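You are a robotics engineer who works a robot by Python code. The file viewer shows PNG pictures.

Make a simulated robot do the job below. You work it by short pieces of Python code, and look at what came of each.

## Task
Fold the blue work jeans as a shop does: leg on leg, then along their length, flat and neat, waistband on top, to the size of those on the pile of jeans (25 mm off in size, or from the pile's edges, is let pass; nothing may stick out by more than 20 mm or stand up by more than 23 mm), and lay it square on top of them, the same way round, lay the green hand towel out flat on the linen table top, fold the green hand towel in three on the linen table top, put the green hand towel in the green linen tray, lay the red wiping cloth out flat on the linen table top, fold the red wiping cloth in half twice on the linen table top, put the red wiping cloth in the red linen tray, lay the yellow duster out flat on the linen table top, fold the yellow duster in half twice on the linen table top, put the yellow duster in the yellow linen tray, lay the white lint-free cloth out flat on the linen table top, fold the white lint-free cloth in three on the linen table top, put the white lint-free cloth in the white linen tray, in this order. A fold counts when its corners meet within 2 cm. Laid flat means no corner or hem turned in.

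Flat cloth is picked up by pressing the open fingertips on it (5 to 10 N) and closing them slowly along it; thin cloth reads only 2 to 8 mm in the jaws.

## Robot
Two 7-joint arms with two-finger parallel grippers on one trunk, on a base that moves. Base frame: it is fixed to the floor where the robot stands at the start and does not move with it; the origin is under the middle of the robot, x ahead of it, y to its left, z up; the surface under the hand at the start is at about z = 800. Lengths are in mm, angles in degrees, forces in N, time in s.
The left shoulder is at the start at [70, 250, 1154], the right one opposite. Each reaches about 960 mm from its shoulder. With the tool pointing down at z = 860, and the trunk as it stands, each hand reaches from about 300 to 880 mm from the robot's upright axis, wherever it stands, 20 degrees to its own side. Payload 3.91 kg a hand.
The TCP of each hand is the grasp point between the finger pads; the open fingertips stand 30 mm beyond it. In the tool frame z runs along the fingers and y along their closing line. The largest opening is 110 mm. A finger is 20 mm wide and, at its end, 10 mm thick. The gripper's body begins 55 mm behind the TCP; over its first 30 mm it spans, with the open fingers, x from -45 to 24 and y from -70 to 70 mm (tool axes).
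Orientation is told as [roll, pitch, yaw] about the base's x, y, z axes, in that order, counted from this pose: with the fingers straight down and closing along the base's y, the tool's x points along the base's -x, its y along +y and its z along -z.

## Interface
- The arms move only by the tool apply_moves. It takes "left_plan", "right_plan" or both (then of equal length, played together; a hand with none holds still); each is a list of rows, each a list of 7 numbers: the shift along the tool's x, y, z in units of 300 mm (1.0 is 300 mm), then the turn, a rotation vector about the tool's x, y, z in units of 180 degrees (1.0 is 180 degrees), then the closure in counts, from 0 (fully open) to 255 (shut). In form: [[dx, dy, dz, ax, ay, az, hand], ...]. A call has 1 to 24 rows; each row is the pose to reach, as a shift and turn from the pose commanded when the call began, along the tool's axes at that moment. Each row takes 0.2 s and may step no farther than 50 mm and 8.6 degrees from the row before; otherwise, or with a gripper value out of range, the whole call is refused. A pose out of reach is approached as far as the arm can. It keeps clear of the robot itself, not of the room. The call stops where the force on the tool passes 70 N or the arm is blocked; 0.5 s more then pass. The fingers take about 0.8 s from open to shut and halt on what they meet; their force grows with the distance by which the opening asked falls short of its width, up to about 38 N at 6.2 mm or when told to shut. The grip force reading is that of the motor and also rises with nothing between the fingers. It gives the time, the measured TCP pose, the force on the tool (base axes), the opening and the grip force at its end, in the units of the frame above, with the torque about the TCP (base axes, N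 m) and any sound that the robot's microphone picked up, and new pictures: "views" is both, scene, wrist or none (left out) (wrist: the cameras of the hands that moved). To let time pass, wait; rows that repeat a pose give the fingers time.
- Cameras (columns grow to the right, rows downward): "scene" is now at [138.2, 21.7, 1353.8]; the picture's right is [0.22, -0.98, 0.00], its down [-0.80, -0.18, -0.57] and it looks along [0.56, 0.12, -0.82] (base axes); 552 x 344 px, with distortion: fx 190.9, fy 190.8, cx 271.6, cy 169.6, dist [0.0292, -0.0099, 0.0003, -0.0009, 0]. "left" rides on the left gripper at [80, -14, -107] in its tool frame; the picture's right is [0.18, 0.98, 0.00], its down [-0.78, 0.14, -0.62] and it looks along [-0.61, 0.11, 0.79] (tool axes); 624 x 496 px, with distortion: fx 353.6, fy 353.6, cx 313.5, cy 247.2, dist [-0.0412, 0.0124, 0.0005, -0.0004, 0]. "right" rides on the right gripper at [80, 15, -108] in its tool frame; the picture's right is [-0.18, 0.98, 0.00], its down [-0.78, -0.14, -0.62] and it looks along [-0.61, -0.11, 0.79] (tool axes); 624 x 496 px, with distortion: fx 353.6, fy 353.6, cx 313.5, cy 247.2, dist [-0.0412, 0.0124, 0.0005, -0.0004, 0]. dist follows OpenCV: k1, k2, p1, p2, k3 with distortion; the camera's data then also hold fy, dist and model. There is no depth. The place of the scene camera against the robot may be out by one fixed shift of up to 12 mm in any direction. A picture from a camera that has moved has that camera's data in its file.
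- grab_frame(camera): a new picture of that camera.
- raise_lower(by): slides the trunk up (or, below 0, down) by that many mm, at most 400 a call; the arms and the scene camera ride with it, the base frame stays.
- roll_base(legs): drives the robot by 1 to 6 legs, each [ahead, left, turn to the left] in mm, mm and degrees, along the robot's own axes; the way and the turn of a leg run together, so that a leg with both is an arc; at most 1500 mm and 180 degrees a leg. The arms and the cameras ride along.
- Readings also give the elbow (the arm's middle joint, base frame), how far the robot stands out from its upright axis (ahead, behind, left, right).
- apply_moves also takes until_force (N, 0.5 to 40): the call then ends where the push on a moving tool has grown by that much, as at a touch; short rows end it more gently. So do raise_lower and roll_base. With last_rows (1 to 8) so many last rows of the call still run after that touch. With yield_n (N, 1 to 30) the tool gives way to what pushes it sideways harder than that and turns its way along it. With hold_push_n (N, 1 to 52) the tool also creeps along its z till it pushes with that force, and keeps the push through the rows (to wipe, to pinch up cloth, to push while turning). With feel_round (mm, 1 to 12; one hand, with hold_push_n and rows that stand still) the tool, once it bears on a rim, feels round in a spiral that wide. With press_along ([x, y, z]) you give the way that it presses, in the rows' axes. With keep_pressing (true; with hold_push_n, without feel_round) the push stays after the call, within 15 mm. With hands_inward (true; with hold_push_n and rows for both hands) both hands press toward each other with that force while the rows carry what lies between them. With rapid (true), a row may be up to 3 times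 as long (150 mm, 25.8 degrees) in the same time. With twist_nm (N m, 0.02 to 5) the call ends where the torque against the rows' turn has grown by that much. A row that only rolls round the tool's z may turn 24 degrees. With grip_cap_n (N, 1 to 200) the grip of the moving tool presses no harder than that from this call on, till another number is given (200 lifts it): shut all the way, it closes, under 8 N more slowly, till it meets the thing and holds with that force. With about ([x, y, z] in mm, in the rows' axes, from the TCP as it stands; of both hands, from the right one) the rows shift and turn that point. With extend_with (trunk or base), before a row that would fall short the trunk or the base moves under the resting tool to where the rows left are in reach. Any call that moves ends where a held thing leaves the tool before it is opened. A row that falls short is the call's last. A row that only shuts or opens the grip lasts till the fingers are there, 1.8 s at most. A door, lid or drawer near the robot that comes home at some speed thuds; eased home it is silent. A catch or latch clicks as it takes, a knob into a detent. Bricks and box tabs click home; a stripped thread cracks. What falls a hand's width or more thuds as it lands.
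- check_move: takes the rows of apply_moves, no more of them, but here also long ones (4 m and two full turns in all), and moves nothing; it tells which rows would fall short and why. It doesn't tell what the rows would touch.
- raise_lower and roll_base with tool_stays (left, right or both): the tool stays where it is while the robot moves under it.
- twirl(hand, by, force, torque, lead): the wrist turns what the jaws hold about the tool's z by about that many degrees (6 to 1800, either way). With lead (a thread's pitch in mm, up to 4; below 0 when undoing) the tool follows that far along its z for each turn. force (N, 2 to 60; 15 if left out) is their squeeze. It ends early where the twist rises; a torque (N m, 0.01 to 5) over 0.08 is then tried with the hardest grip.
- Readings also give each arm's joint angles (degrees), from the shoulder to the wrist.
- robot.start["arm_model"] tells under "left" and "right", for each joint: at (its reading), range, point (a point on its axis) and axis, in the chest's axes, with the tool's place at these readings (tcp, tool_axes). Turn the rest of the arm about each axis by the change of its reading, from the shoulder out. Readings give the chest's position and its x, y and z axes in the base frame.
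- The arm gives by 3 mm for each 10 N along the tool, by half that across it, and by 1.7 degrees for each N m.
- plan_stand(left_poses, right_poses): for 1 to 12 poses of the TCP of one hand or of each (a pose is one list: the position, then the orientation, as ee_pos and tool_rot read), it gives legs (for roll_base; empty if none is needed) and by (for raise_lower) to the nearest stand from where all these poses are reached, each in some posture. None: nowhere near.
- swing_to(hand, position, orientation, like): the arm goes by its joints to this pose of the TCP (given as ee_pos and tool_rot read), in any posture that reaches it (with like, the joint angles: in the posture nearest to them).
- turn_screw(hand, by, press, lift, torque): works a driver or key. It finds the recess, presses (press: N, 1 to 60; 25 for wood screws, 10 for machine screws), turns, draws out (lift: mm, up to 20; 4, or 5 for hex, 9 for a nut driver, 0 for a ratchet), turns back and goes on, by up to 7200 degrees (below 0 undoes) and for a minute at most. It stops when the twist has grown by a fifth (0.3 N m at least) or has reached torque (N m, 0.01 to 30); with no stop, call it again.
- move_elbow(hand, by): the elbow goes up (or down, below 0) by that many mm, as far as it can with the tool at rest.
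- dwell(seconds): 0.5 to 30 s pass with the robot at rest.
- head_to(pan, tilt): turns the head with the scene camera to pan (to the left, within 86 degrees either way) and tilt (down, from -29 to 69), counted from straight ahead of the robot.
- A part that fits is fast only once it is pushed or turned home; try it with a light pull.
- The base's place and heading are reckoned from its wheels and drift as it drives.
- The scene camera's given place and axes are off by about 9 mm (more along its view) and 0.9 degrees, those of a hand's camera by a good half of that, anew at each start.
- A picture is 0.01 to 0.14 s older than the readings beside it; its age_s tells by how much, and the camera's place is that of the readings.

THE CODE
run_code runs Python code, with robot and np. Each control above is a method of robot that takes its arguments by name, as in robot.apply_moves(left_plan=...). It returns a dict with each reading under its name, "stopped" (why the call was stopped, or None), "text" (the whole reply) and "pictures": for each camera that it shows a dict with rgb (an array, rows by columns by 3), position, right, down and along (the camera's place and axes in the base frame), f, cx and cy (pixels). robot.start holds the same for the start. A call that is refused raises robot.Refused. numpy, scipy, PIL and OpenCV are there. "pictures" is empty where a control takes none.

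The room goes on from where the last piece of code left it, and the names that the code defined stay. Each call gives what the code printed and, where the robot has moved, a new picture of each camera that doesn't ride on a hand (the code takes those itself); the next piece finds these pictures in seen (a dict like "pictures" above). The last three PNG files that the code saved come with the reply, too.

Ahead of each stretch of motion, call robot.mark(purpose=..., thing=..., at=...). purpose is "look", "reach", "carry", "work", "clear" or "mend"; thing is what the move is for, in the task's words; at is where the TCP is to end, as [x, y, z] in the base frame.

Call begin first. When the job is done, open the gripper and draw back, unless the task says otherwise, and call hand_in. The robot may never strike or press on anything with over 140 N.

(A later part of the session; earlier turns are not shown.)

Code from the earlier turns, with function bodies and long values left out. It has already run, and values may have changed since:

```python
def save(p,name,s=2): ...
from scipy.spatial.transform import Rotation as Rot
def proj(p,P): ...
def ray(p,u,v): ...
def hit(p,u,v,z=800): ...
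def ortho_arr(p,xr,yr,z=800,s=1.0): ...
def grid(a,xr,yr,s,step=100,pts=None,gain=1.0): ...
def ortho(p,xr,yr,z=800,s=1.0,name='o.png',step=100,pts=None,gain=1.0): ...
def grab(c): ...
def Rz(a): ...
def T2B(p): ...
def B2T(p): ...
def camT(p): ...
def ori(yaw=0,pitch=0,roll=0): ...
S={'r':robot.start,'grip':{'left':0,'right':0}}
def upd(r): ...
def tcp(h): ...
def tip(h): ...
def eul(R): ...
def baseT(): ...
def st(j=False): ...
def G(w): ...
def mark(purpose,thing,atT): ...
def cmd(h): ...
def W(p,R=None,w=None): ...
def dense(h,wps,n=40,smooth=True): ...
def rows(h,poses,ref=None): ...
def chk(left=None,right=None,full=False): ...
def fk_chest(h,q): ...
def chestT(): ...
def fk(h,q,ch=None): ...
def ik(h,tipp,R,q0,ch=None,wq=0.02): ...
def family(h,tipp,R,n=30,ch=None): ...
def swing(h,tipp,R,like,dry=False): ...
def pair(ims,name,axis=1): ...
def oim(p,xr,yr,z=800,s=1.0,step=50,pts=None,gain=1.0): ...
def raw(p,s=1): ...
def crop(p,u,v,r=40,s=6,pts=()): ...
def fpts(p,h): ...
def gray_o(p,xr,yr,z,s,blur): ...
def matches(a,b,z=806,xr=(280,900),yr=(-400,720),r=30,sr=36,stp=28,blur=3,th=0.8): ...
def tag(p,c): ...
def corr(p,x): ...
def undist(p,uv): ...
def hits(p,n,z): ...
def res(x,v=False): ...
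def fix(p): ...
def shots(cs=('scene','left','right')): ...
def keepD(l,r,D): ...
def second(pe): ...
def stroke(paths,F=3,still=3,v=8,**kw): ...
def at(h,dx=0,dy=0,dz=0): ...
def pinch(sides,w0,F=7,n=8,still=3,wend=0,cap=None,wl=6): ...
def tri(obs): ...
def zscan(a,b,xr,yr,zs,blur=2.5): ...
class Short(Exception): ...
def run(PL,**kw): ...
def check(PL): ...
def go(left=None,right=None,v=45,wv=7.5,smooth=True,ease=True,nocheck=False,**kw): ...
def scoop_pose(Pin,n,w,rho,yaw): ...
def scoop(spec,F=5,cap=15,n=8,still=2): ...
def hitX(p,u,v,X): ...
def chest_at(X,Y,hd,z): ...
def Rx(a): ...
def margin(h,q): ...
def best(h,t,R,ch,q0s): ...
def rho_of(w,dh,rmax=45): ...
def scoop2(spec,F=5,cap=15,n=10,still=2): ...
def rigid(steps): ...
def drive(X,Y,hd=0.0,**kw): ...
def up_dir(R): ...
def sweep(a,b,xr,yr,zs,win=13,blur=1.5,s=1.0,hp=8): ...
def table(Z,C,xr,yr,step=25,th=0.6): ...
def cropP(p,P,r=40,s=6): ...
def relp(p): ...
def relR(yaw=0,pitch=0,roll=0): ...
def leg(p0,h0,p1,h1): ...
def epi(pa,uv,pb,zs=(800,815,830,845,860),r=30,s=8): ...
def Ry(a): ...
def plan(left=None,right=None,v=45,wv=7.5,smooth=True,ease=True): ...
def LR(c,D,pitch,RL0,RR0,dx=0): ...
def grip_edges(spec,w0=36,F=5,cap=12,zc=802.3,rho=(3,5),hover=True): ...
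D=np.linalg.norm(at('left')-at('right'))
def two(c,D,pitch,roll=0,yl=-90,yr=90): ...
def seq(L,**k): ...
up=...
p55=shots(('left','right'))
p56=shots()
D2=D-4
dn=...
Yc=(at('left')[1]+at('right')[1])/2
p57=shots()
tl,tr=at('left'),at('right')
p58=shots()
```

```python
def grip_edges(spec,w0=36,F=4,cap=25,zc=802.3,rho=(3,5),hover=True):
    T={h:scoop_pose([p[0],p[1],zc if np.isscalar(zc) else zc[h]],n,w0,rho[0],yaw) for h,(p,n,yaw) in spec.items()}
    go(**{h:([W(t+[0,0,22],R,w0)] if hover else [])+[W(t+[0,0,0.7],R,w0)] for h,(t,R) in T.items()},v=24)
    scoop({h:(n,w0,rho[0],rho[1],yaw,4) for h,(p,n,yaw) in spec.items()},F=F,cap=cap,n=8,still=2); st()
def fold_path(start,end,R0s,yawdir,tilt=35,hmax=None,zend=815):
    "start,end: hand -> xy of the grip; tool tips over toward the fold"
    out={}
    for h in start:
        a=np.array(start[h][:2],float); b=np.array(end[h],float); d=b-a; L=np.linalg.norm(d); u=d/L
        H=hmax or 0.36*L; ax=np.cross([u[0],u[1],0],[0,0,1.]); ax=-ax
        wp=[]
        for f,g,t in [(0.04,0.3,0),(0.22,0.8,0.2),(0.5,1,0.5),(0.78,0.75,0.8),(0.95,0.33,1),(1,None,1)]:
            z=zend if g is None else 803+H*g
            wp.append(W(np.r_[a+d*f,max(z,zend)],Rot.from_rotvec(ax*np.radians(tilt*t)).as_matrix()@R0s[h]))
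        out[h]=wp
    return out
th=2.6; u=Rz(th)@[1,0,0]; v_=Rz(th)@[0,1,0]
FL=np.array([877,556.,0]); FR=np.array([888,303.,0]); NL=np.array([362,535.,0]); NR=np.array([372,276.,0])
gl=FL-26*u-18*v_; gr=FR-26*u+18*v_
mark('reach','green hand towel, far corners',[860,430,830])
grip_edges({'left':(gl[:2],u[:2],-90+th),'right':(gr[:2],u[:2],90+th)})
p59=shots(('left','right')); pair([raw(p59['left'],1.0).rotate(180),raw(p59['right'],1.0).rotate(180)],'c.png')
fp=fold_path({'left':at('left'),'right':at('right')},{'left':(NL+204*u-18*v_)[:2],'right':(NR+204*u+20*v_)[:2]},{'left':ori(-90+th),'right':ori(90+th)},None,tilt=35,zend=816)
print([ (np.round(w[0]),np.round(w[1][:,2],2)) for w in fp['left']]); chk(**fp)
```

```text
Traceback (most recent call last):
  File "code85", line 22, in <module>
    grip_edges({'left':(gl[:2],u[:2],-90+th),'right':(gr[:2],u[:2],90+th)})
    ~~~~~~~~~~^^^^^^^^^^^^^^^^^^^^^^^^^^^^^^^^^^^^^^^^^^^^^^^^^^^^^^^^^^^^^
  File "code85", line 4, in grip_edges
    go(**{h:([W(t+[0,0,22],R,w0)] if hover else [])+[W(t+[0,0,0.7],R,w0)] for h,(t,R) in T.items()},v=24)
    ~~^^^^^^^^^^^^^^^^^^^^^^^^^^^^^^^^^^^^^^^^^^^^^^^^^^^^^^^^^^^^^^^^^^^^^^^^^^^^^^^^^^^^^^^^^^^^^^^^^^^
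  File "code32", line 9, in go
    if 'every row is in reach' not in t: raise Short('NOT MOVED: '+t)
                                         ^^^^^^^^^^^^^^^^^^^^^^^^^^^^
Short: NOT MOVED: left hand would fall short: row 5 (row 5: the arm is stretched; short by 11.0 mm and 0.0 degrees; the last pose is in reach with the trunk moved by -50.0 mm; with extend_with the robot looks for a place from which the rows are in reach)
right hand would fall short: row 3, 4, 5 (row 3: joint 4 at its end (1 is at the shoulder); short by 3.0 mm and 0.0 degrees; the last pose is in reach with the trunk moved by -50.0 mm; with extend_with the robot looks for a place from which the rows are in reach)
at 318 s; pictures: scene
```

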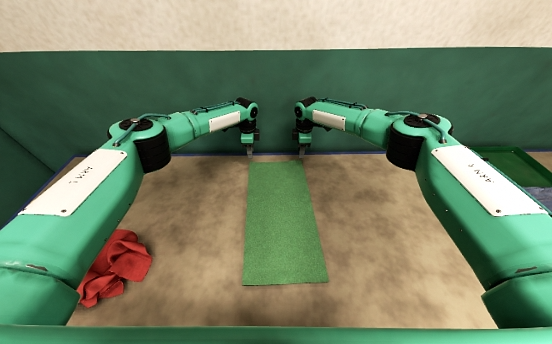

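```python
r=upd(robot.raise_lower(by=-45)); st()
grip_edges({'left':(gl[:2],u[:2],-90+th),'right':(gr[:2],u[:2],90+th)})
p59=shots(('left','right')); pair([raw(p59['left'],1.0).rotate(180),raw(p59['right'],1.0).rotate(180)],'c.png')
fp=fold_path({'left':at('left'),'right':at('right')},{'left':(NL+204*u-18*v_)[:2],'right':(NR+204*u+20*v_)[:2]},{'left':ori(-90+th),'right':ori(90+th)},None,tilt=35,zend=816)
print([ (np.round(w[0]),np.round(w[1][:,2],2)) for w in fp['left']]); chk(**fp)
```

```text
L tip [860.3 541.9 830. ] ypr [-90.2  -0.3  -0.3] F [-0.7 -0.1 -0.4] w 35.1 gf 0.1 
R tip [858.8 319.5 829.8] ypr [89.7 -0.1  0.1] F [0.2 0.6 0.2] w 34.6 gf 0.0 
L tip [862.1 536.4 802.6] ypr [-87.4   0.3  -3.7] F [ 1.4 -0.9  3.1] w 21.1 gf 0.4 [  79    2 -100   28   95  -78  -61]
R tip [877.1 321.4 802.3] ypr [92.9  0.4  3.9] F [ 1.4 -0.4  4.8] w 22.5 gf 0.1 [  77   -8 -102    4   99  -80  -80]
['right hand out of reach, approached as far as the arm can: row 5 (row 5: joint 4 at its end (1 is at the shoulder); short by 1.0 mm and 0.0 degrees)', "left joints allow a turn about the tool's z of: [110.0, -230.0]", "right joints allow a turn about the tool's z of: [250.0, -80.0]"]
Traceback (most recent call last):
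  File "code86", line 3, in <module>
    grip_edges({'left':(gl[:2],u[:2],-90+th),'right':(gr[:2],u[:2],90+th)})
    ~~~~~~~~~~^^^^^^^^^^^^^^^^^^^^^^^^^^^^^^^^^^^^^^^^^^^^^^^^^^^^^^^^^^^^^
  File "code85", line 5, in grip_edges
    scoop({h:(n,w0,rho[0],rho[1],yaw,4) for h,(p,n,yaw) in spec.items()},F=F,cap=cap,n=8,still=2); st()
    ~~~~~^^^^^^^^^^^^^^^^^^^^^^^^^^^^^^^^^^^^^^^^^^^^^^^^^^^^^^^^^^^^^^^^^^^^^^^^^^^^^^^^^^^^^^^^
  File "code37", line 19, in scoop
    return run(PL,**kw)
  File "code30", line 10, in run
    st(True); raise Short(r['text'].split('\n')[-3:])
              ^^^^^^^^^^^^^^^^^^^^^^^^^^^^^^^^^^^^^^^
Short: ['chest position: [2.2, 444.1, 1201.3]', 'chest axes: [[0.9817, 0.1903, -0.0046], [-0.1903, 0.9817, -0.0003], [0.0045, 0.0012, 1.0]]', 'head pan, tilt: [0.0, 47.0]']
at 322 s; pictures: scene
```

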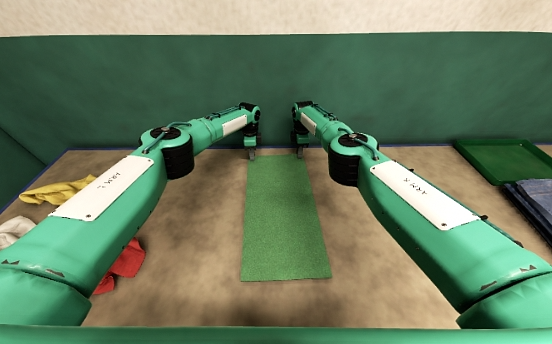

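```python
S['grip']={'left':G(21),'right':G(22)}
PL={}
for h in ['left','right']:
    p,R=cmd(h); PL[h]=[(p-u*min(9,(21-w)/2)-[0,0,0],R,G(w)) for w in (16,11,6,2,0,0)]
run(PL,grip_cap_n=25); st()
p59=shots(('left','right')); pair([raw(p59['left'],1.0).rotate(180),raw(p59['right'],1.0).rotate(180)],'c.png')
fp=fold_path({'left':at('left'),'right':at('right')},{'left':(NL+204*u-18*v_)[:2],'right':(NR+204*u+20*v_)[:2]},{'left':ori(-90+th),'right':ori(90+th)},None,tilt=35,zend=816)
print([ (np.round(w[0]),np.round(w[1][:,2],2)) for w in fp['left']]); chk(**fp)
```

```text
L tip [853.9 535.  804.5] ypr [-87.5   0.   -4. ] F [ 0.2 -1.3  5.1] w 2.6 gf 23.6 
R tip [866.  319.8 804.4] ypr [92.7 -0.2  3.5] F [0.2 1.7 4.5] w 3.7 gf 24.2 
["left joints allow a turn about the tool's z of: [110.0, -230.0]", "right joints allow a turn about the tool's z of: [240.0, -100.0]"]
[(array([842., 535., 834.]), array([ 0.,  0., -1.])), (array([791., 533., 886.]), array([ 0.12,  0.  , -0.99])), (array([710., 531., 906.]), array([ 0.3 ,  0.01, -0.95])), (array([630., 528., 881.]), array([ 0.47,  0.01, -0.88])), (array([581., 527., 837.]), array([ 0.57,  0.02, -0.82])), (array([567., 526., 816.]), array([ 0.57,  0.02, -0.82]))]
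10 rows; every row is in reach
at 323 s; pictures: scene, c.png
```

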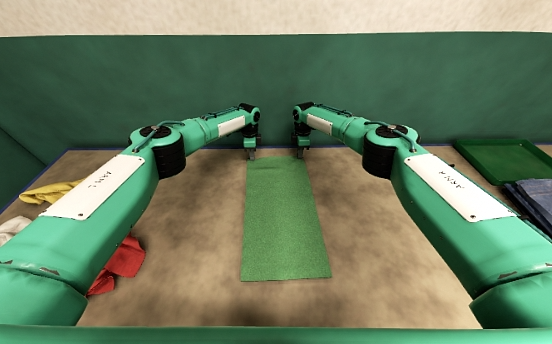

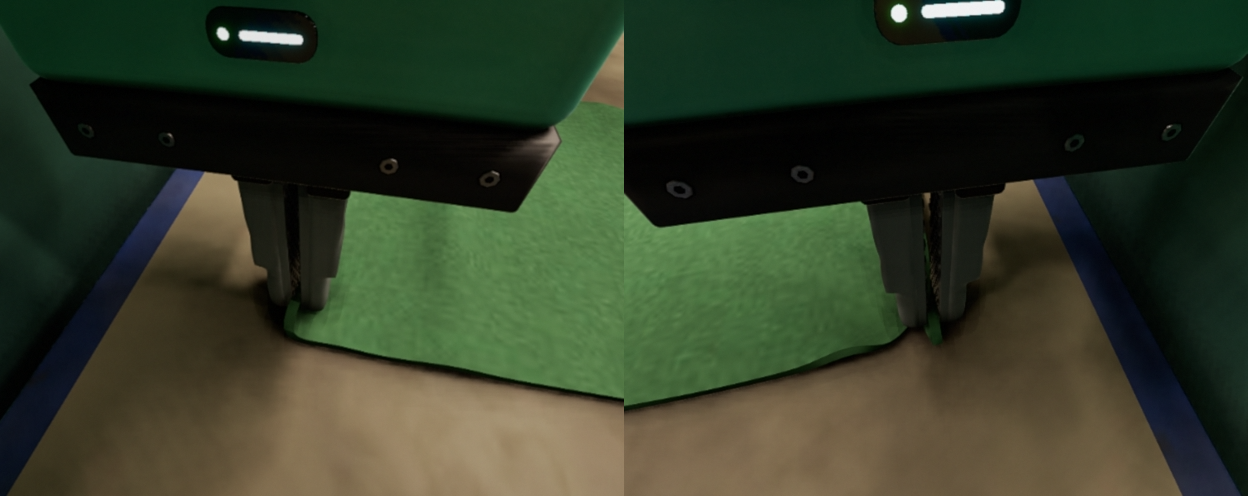

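```python
mark('work','green hand towel, first fold',[565,420,840])
go(**fp,v=30); st()
p60=shots(); oim(p60['scene'],(320,780),(220,620),807,2.2,50).save('b.png'); pair([raw(p60['left'],1.0).rotate(180),raw(p60['right'],1.0).rotate(180)],'c.png')
```

```text
L tip [564.3 527.2 813.7] ypr [-87.5  -0.1  35.3] F [ 0.3 -1.9  0.2] w 2.5 gf 23.4 
R tip [572.3 306.  815.6] ypr [ 92.4   0.  -34.6] F [0.  1.8 0.2] w 2.9 gf 21.0 
["left joints allow a turn about the tool's z of: [230.0, -240.0]", "right joints allow a turn about the tool's z of: [250.0, -210.0]"]
at 327 s; pictures: scene, b.png, c.png
```

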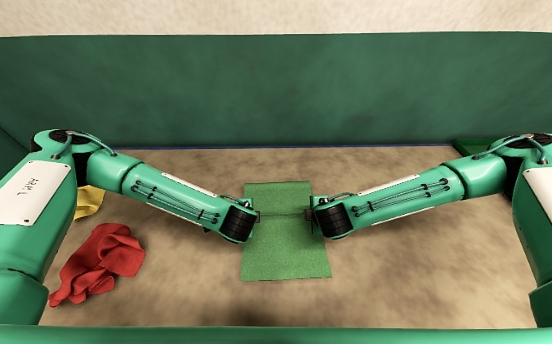

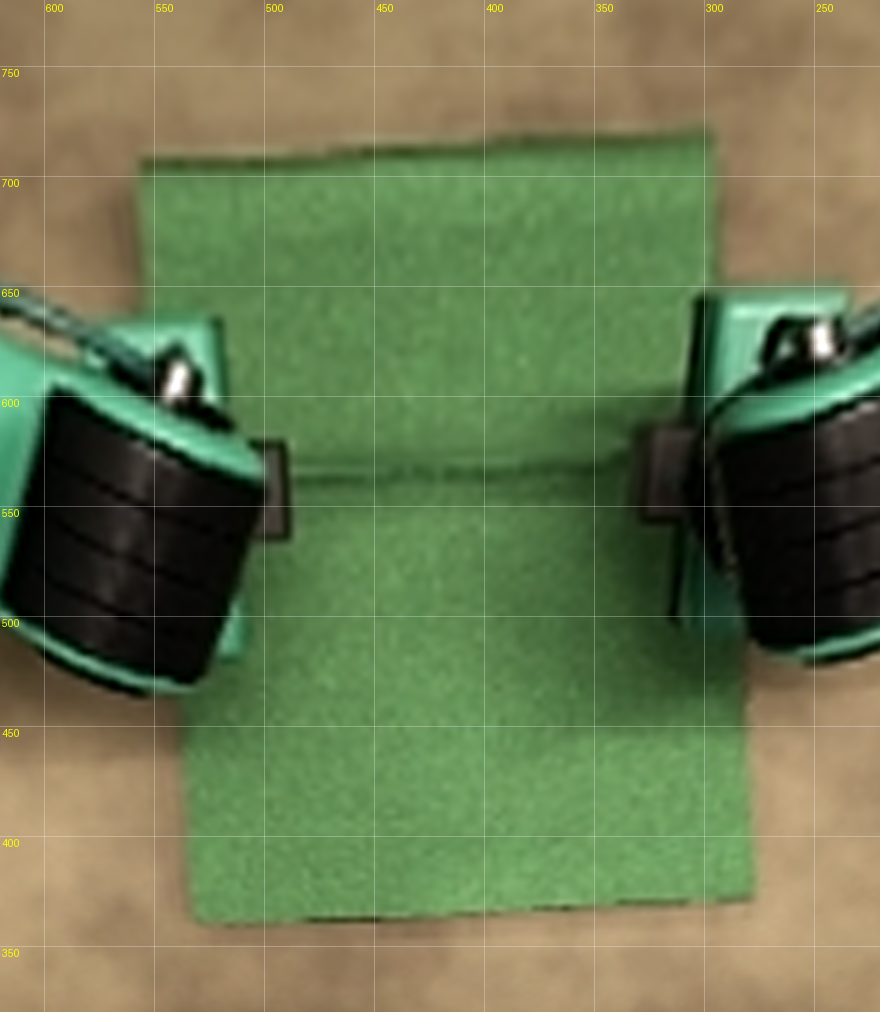

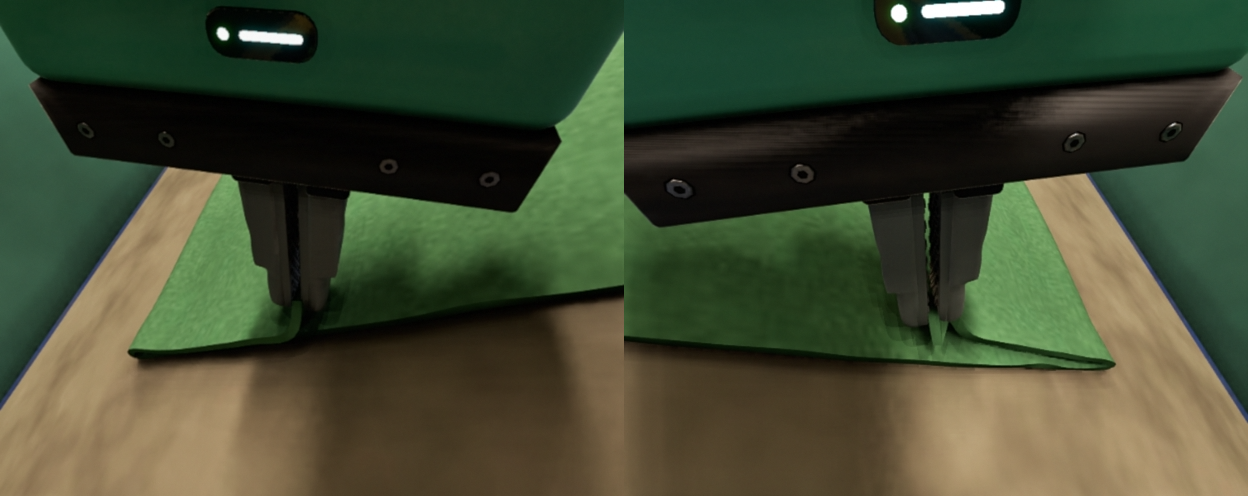

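```python
print(hit(p60['left'],493,143,805),hit(p60['right'],132,130,805))
def release(dirs,w=30,dz=1.5):
    "open with the finger on the cloth's side staying; dirs: hand -> horizontal direction in which the other finger leaves"
    a={}
    for h,d in dirs.items():
        t=at(h); d=np.r_[d[:2],0]; a[h]=[W(t+d*w*0.22,None,w/2),W(t+d*w*0.45+[0,0,dz],None,w)]
    go(**a,v=12,ease=False)
go(left=[W(at('left',-7,-4,-2))],right=[W(at('right',-7,-4,-3))],v=8,ease=False)
mark('clear','green hand towel',[390,410,900])
release({'left':-u,'right':-u})
tl,tr=at('left'),at('right')
go(left=[W(tl+[-18,0,25]),W([440,520,885],ori(-90+th),36),W([378,516,870])],right=[W(tr+[-18,0,25]),W([445,298,885],ori(90+th),36),W([388,295,870])]); st()
p61=shots(); oim(p61['scene'],(320,780),(220,620),807,2.2,50).save('b.png'); pair([oim(p61['left'],(320,600),(460,600),805,3,25),oim(p61['right'],(320,600),(230,370),805,3,25)],'a.png')
```

```text
[713.40231974 551.34351849 805.        ] [727.26549108 296.90961503 805.        ]
L tip [377.  516.2 870. ] ypr [-87.6   0.   -0.6] F [ 0.9 -0.1  1.2] w 35.8 gf 0.1 
R tip [386.8 294.9 870.3] ypr [92.6 -0.   0.5] F [ 0.5  0.9 -0.9] w 36.1 gf 0.0 
["left joints allow a turn about the tool's z of: [210.0, -160.0]", "right joints allow a turn about the tool's z of: [170.0, -200.0]"]
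at 331 s; pictures: scene, b.png, a.png
```

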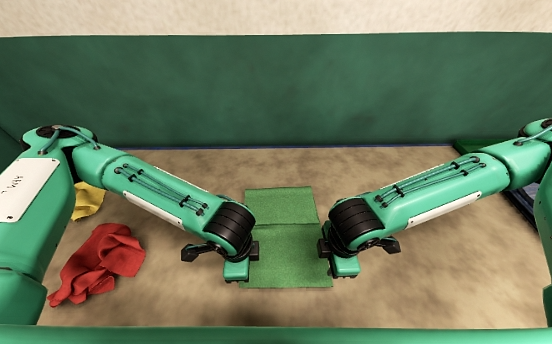

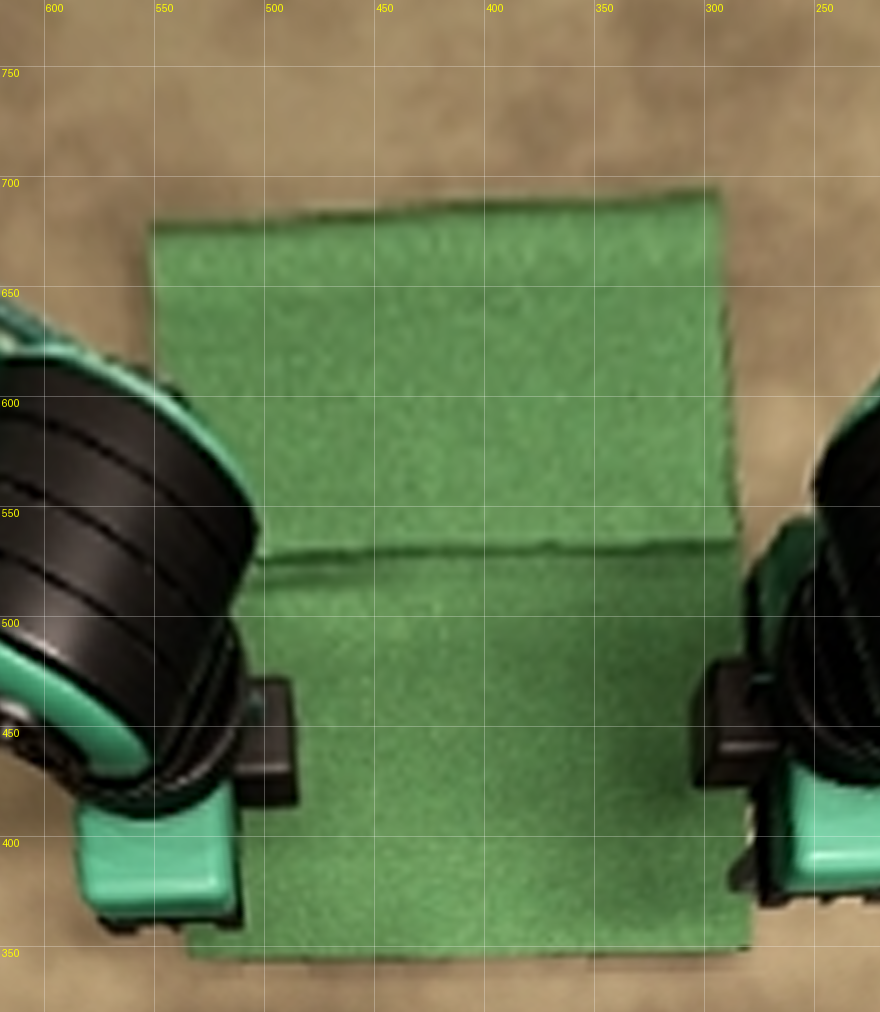

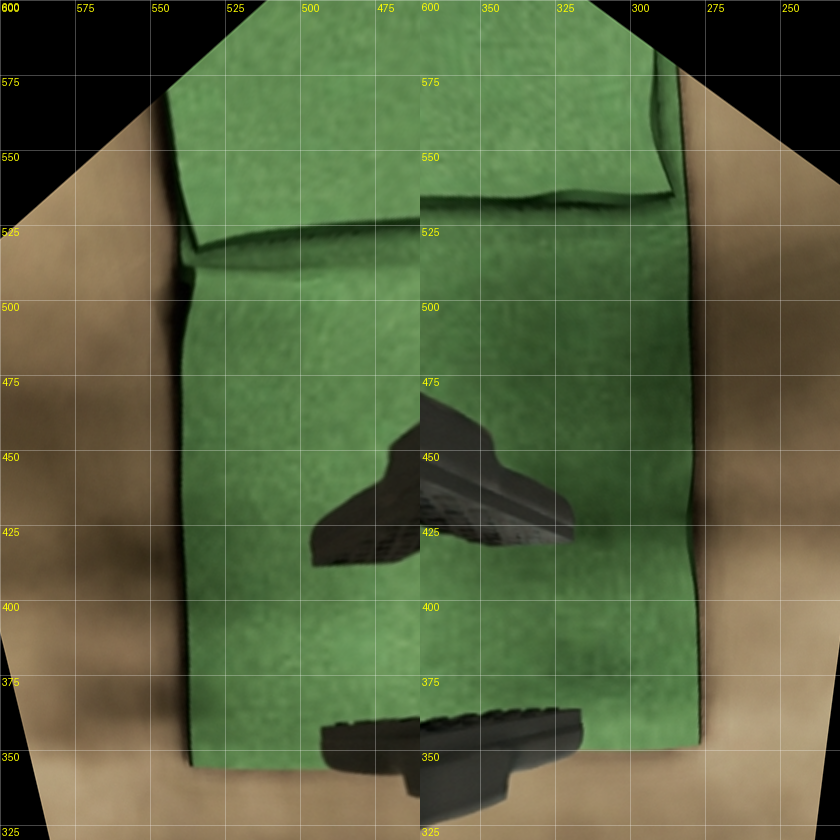

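```python
def release(dirs,w=28,rise=2):
    "open so that the lower finger keeps its height and slides away from the cloth"
    a={}
    for h,d in dirs.items():
        t=at(h); R=cmd(h)[1]; d=np.r_[d[:2],0]; s=abs(R[2,1]); w0=S['r'][h+'_gripper_width']
        a[h]=[W(t+d*(wi-w0)*0.35+[0,0,(wi-w0)/2*s+rise*k],None,wi) for wi,k in ((w0+(w-w0)/2,0.5),(w,1))]
    go(**a,v=12,ease=False)
th=1.6; u=Rz(th)@[1,0,0]; v_=Rz(th)@[0,1,0]
NL=np.array([344,536.,0]); NR=np.array([351,277.,0])
mark('reach','green hand towel, near corners',[370,407,830])
grip_edges({'left':((NL+26*u-17*v_)[:2],-u[:2],-90+th),'right':((NR+26*u+17*v_)[:2],-u[:2],90+th)})
p62=shots(('left','right')); pair([raw(p62['left'],1.0).rotate(180),raw(p62['right'],1.0).rotate(180)],'c.png')
fp=fold_path({'left':at('left'),'right':at('right')},{'left':(660,530),'right':(672,307)},{'left':ori(-90+2.5),'right':ori(90+2.5)},None,tilt=25,zend=820)
chk(**fp)
mark('work','green hand towel, second fold',[666,420,845])
go(**fp,v=30); st()
p63=shots(); oim(p63['scene'],(420,780),(220,620),810,2.2,50).save('b.png'); pair([oim(p63['left'],(490,730),(460,600),808,3,25),oim(p63['right'],(490,730),(230,370),808,3,25)],'a.png')
```

```text
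Traceback (most recent call last):
  File "code90", line 12, in <module>
    grip_edges({'left':((NL+26*u-17*v_)[:2],-u[:2],-90+th),'right':((NR+26*u+17*v_)[:2],-u[:2],90+th)})
    ~~~~~~~~~~^^^^^^^^^^^^^^^^^^^^^^^^^^^^^^^^^^^^^^^^^^^^^^^^^^^^^^^^^^^^^^^^^^^^^^^^^^^^^^^^^^^^^^^^^
  File "code85", line 4, in grip_edges
    go(**{h:([W(t+[0,0,22],R,w0)] if hover else [])+[W(t+[0,0,0.7],R,w0)] for h,(t,R) in T.items()},v=24)
    ~~^^^^^^^^^^^^^^^^^^^^^^^^^^^^^^^^^^^^^^^^^^^^^^^^^^^^^^^^^^^^^^^^^^^^^^^^^^^^^^^^^^^^^^^^^^^^^^^^^^^
  File "code32", line 9, in go
    if 'every row is in reach' not in t: raise Short('NOT MOVED: '+t)
                                         ^^^^^^^^^^^^^^^^^^^^^^^^^^^^
Short: NOT MOVED: right hand would fall short: row 2, 3 (row 2: joint 4 at its end (1 is at the shoulder); short by 11.0 mm and 1.0 degrees; another posture of the arm reaches the last pose; with extend_with the robot looks for a place from which the rows are in reach)
at 331 s; pictures: scene
```

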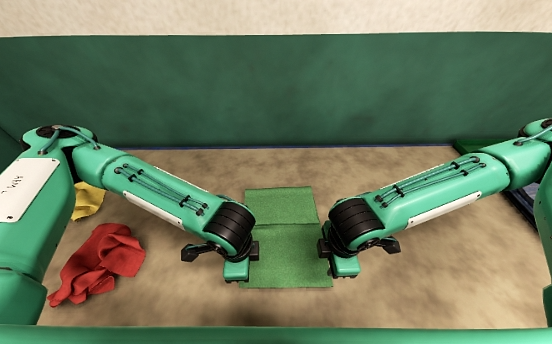

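```python
b=baseT()[0]; r=drive(b[0]-45,b[1],0); print(baseT()); st()
p61=shots(('left','right')); pair([oim(p61['left'],(300,420),(470,590),804,4,25),oim(p61['right'],(300,420),(230,350),804,4,25)],'a.png')
```

```text
(array([ 35.03321572, 433.88707494]), 0.1999999999999993, array([  40.71837872,  434.31006624, 1201.        ]), np.float64(-0.04176397734858196))
L tip [332.3 517.3 869.1] ypr [-87.6   0.1  -0.6] F [-0.1 -0.5 -0.7] w 35.8 gf 0.1 
R tip [342.9 293.5 870.8] ypr [92.6 -0.   0.5] F [-0.1  0.2  0.8] w 36.1 gf 0.1
at 333 s; pictures: scene, a.png
```

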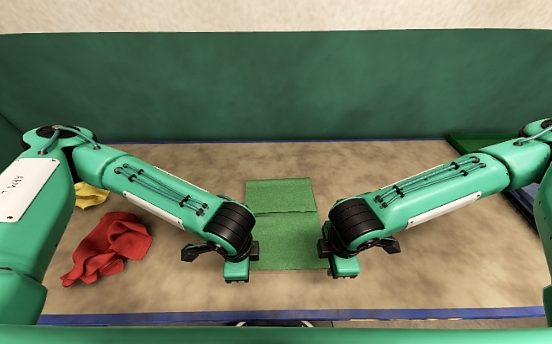

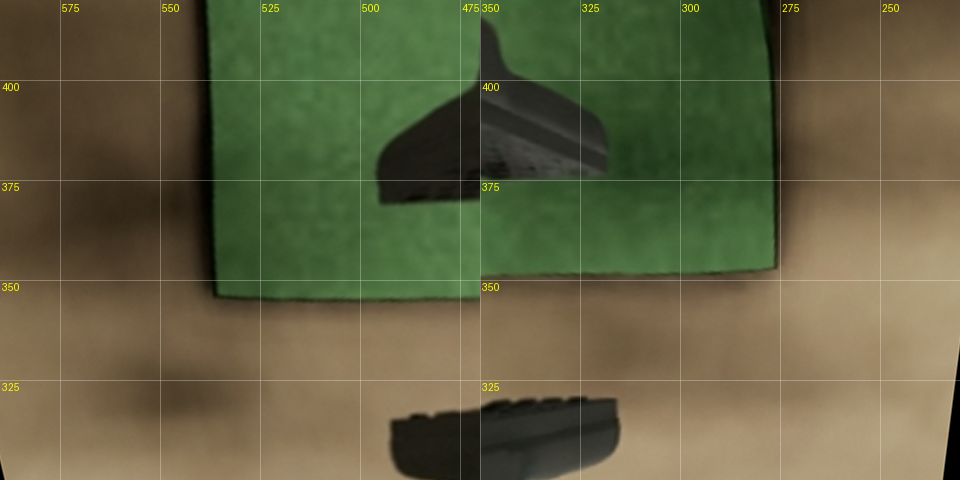

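```python
NL=np.array([345,536.,0]); NR=np.array([352,276.,0])
grip_edges({'left':((NL+26*u-17*v_)[:2],-u[:2],-90+th),'right':((NR+26*u+17*v_)[:2],-u[:2],90+th)})
p62=shots(('left','right')); pair([raw(p62['left'],1.0).rotate(180),raw(p62['right'],1.0).rotate(180)],'c.png')
assert min(S['r']['left_gripper_width'],S['r']['right_gripper_width'])>1
fp=fold_path({'left':at('left'),'right':at('right')},{'left':(660,531),'right':(672,307)},{'left':ori(-90+2.5),'right':ori(90+2.5)},None,tilt=25,zend=820)
mark('work','green hand towel, second fold',[666,420,845])
go(**fp,v=30); st()
p63=shots(); oim(p63['scene'],(420,780),(220,620),810,2.2,50).save('b.png'); pair([oim(p63['left'],(490,730),(460,600),808,3,25),oim(p63['right'],(490,730),(230,370),808,3,25)],'a.png')
```

```text
L tip [369.  518.1 807.4] ypr [-88.6  -0.4   5.2] F [-0.6 -0.3  7.2] w 4.7 gf 23.7 
R tip [374.7 295.  805.9] ypr [91.3 -0.5 -5.1] F [-0.7  2.8  5.6] w 3.6 gf 23.6 
["left joints allow a turn about the tool's z of: [220.0, -180.0]", "right joints allow a turn about the tool's z of: [200.0, -210.0]"]
L tip [660.  532.1 818.2] ypr [-87.5   0.  -25.4] F [-0.7 -0.6  1.4] w 2.6 gf 22.3 
R tip [671.5 308.5 818.6] ypr [92.4  0.3 25.4] F [-0.4  1.3  0.7] w 3.6 gf 23.6 
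["left joints allow a turn about the tool's z of: [120.0, -220.0]", "right joints allow a turn about the tool's z of: [230.0, -120.0]"]
at 340 s; pictures: scene, c.png, b.png, a.png
```

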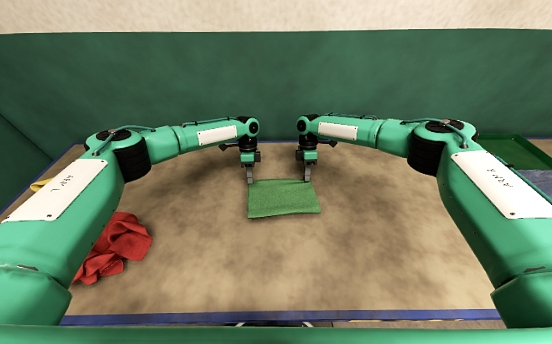

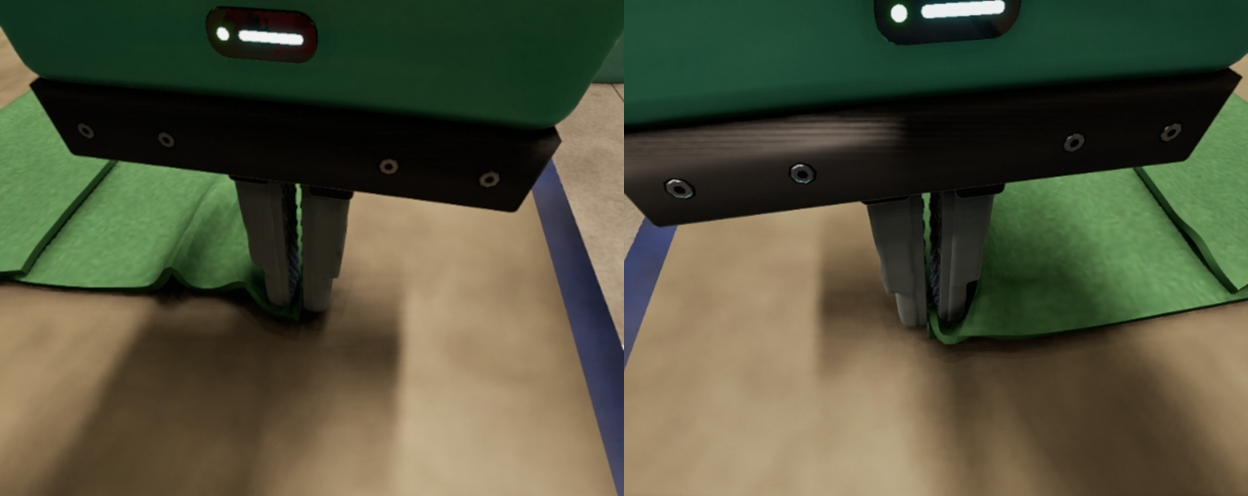

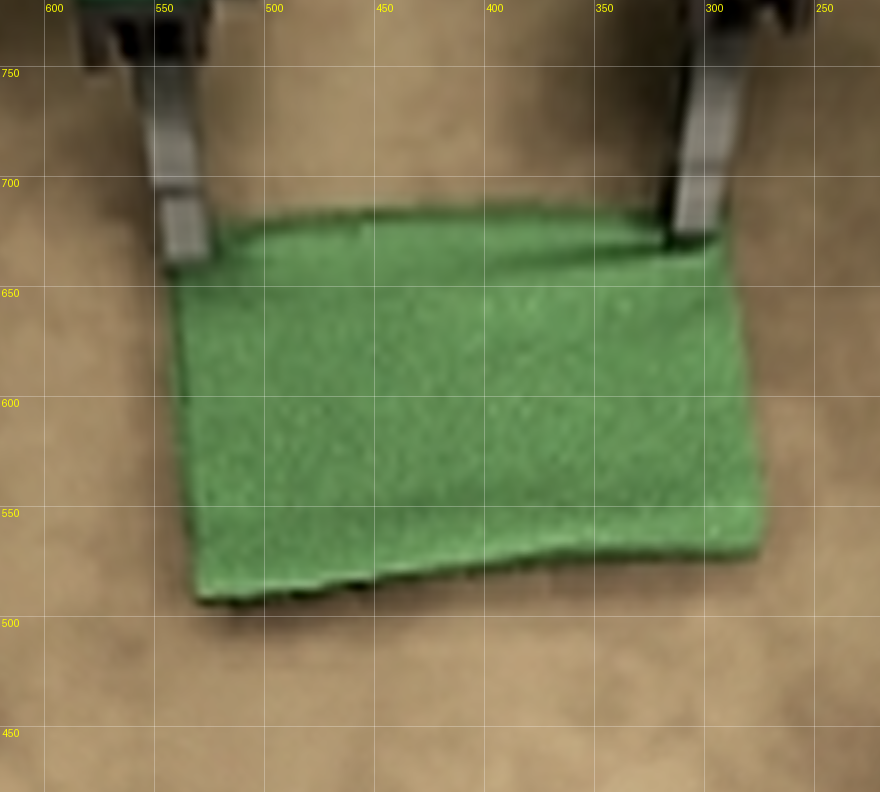

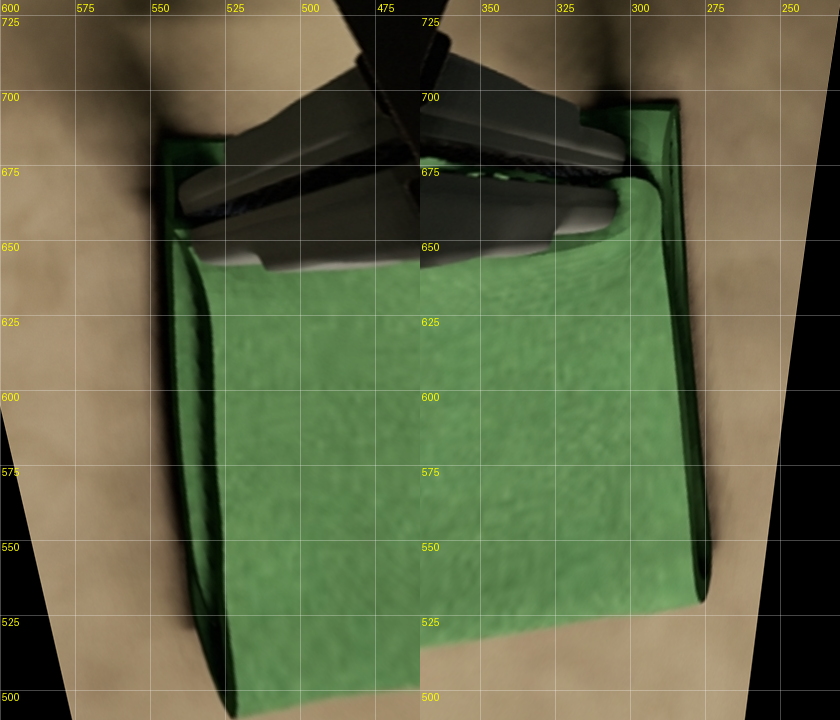

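```python
go(left=[W(at('left',19,3,1))],right=[W(at('right',-1,0,1))],v=8,ease=False)
mark('clear','green hand towel',[600,410,900])
release({'left':u,'right':u})
tl,tr=at('left'),at('right')
go(left=[W(tl+[14,0,25]),W([640,545,885],ori(-45),40),W([596,540,880],ori(0),46)],right=[W(tr+[14,0,25]),W([650,285,885],ori(45),40),W([610,280,880],ori(0),46)]); st()
p64=shots(); oim(p64['scene'],(420,780),(220,620),810,2.2,50).save('b.png'); pair([oim(p64['left'],(490,730),(460,600),808,3,25),oim(p64['right'],(490,730),(230,370),808,3,25)],'a.png')
```

```text
L tip [594.8 539.2 879.7] ypr [-0.2  0.3  0.1] F [0.6 0.5 0.3] w 46.2 gf 0.1 
R tip [610.8 279.5 880.9] ypr [ 0.2 -0.3 -0.1] F [ 0.6  0.2 -0.4] w 45.7 gf 0.0 
["left joints allow a turn about the tool's z of: [240.0, -100.0]", "right joints allow a turn about the tool's z of: [100.0, -230.0]"]
at 347 s; pictures: scene, b.png, a.png
```

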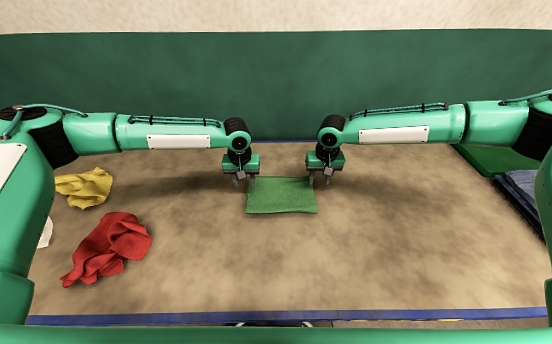

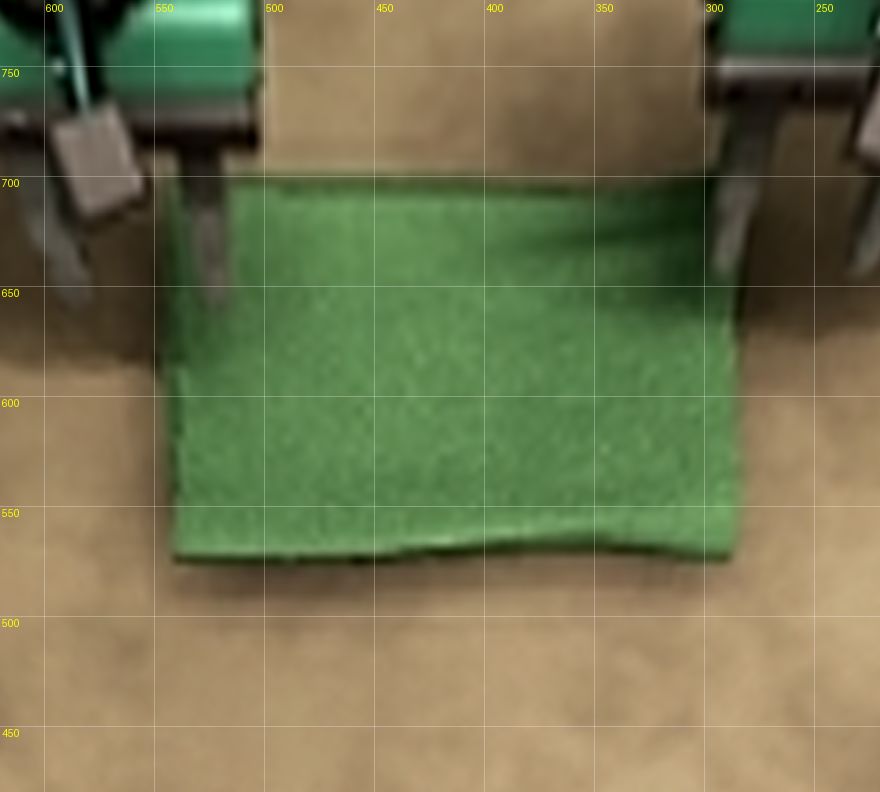

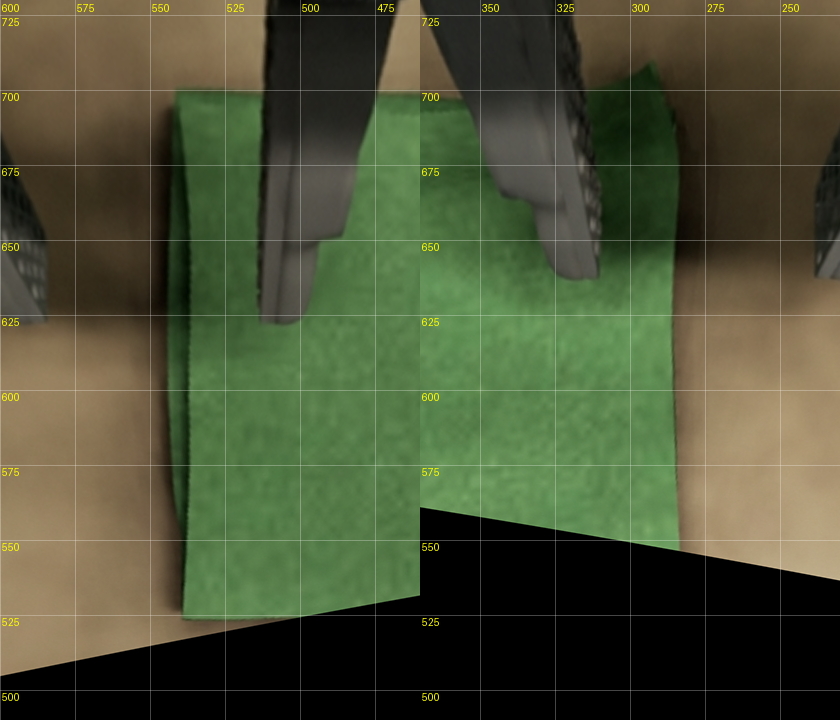

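```python
def grip_stack(spec,w0=44,dh=7,rmax=25,F=5,cap=25,wl=7):
    T={h:scoop_pose([p[0],p[1],801.5+dh],n,w0,rho_of(w0,dh,rmax),yaw) for h,(p,n,yaw) in spec.items()}
    go(**{h:[W(t+[0,0,28],R,w0),W(t+[0,0,0.7],R,w0)] for h,(t,R) in T.items()},v=26); st()
    scoop2({h:(n,w0,dh,rmax,yaw,wl) for h,(p,n,yaw) in spec.items()},F=F,cap=cap,n=10); st()
mark('reach','folded green hand towel',[670,414,835])
grip_stack({'left':((670,510),[0,1],0),'right':((670,317),[0,-1],0)})
p65=shots(); pair([raw(p65['left'],1.1).rotate(180),raw(p65['right'],1.1).rotate(180)],'c.png')
```

```text
L tip [670.3 532.3 807. ] ypr [ 0.2  0.  -8.5] F [ 0.3 -0.1  3.2] w 44.0 gf 0.1 
R tip [669.6 296.5 806.3] ypr [ 0.2 -0.1  8.3] F [ 0.8 -0.7  3. ] w 44.0 gf 0.0 
["left joints allow a turn about the tool's z of: [220.0, -110.0]", "right joints allow a turn about the tool's z of: [120.0, -220.0]"]
L tip [671.6 514.6 808.1] ypr [  0.4  -0.3 -24.8] F [0.8 0.4 4.2] w 7.5 gf 23.8 
R tip [670.2 314.5 808.9] ypr [ 0.1  0.1 25. ] F [ 0.6 -0.9  5.6] w 6.3 gf 23.7 
["left joints allow a turn about the tool's z of: [210.0, -150.0]", "right joints allow a turn about the tool's z of: [150.0, -210.0]"]
at 352 s; pictures: scene, c.png
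```

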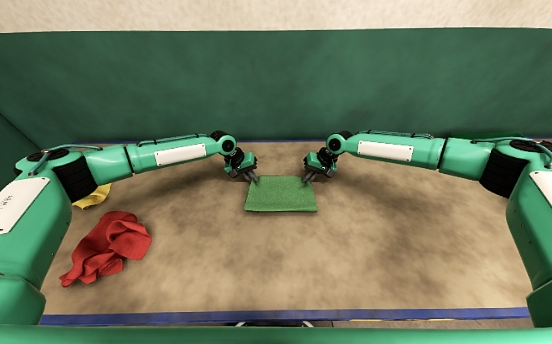

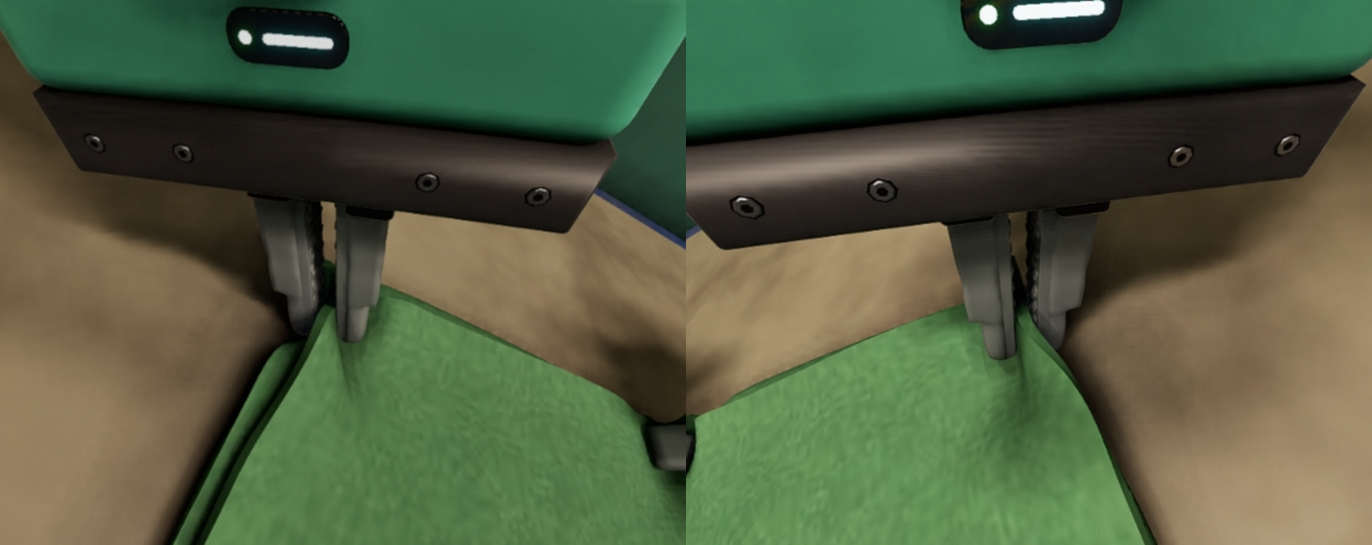

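```python
mark('carry','folded green hand towel, to the green linen tray',[870,-560,840])
tl,tr=at('left'),at('right'); Rl,Rr=cmd('left')[1],cmd('right')[1]
def par(L,tl,tr,Rl,Rr):
    return dict(left=[W(tl+[dx,dy+s/2,dz],Ry(p)@Rl) for dx,dy,dz,s,p in L],right=[W(tr+[dx,dy-s/2,dz],Ry(p)@Rr) for dx,dy,dz,s,p in L])
go(**par([(-8,0,35,2,-5),(-35,0,120,3,-15),(-20,0,210,3,-25),(30,0,275,3,-30)],tl,tr,Rl,Rr),v=32); st()
p66=shots(); raw(p66['scene'],4).crop((750,350,1500,950)).save('a.png'); pair([raw(p66['left'],1.0).rotate(180),raw(p66['right'],1.0).rotate(180)],'c.png')
```

```text
L tip [ 702.   514.5 1081. ] ypr [  0.2 -30.1 -24.8] F [ 0.2  0.5 -1.4] w 5.9 gf 24.6 
R tip [ 700.9  314.  1081.4] ypr [ -0.2 -29.8  24.8] F [ 1.  -0.5 -1.7] w 5.6 gf 21.7 
["left joints allow a turn about the tool's z of: [230.0, -110.0]", "right joints allow a turn about the tool's z of: [110.0, -230.0]"]
at 356 s; pictures: scene, a.png, c.png
```

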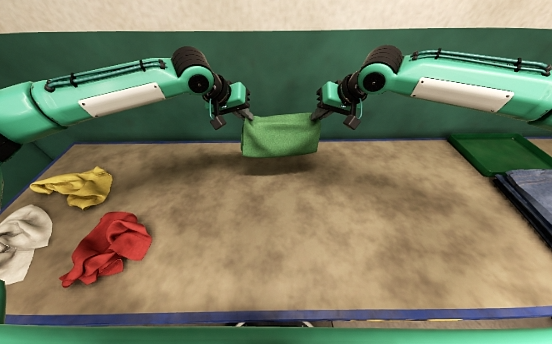

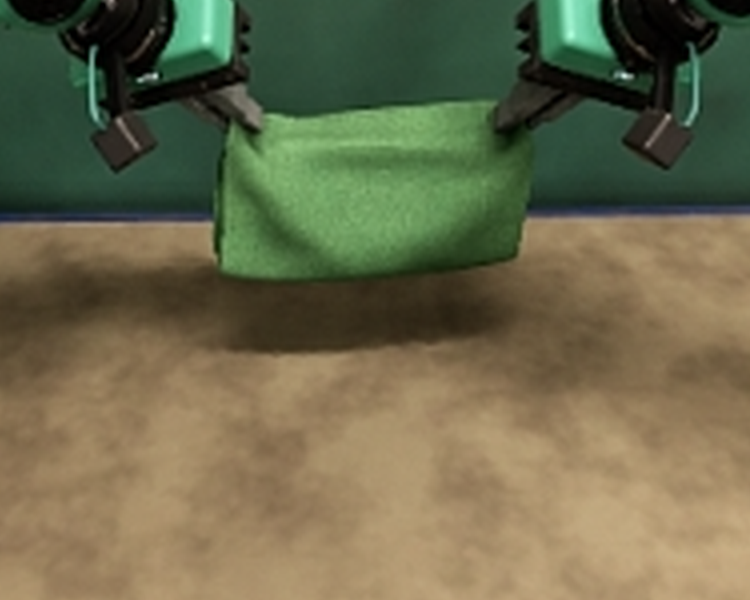

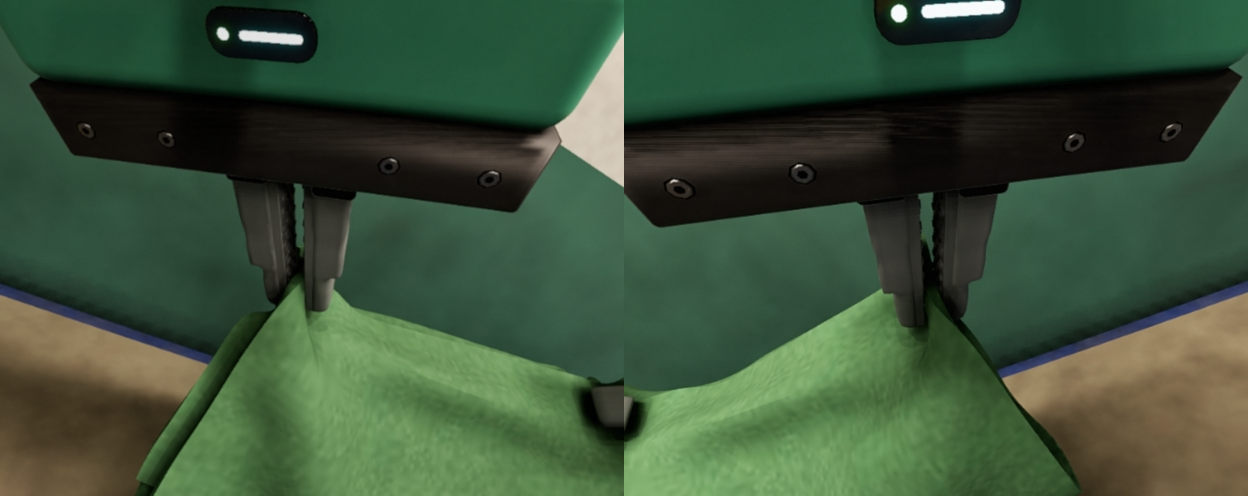

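```python
r=drive(80,-545,0); print(baseT()); st()
p67=shots(); save(p67['scene'],'b.png',2); pair([oim(p67['scene'],(240,1000),(-800,-330),835,1.3,50,gain=1.5),oim(p67['scene'],(240,1000),(-800,-330),803,1.3,50,gain=1.5)],'a.png')
```

```text
(array([  69.69990477, -525.55529992]), 0.5, array([  73.99148217, -521.29591459, 1200.5       ]), np.float64(0.4144354371290504))
L tip [ 734.8 -434.9 1080.3] ypr [  0.3 -30.1 -24.7] F [-0.4 -0.6  0.6] w 5.9 gf 24.4 
R tip [ 735.7 -637.7 1082.5] ypr [  0.3 -29.9  24.9] F [-0.2  0.4 -0.5] w 5.6 gf 21.2
at 361 s; pictures: scene, b.png, a.png
```

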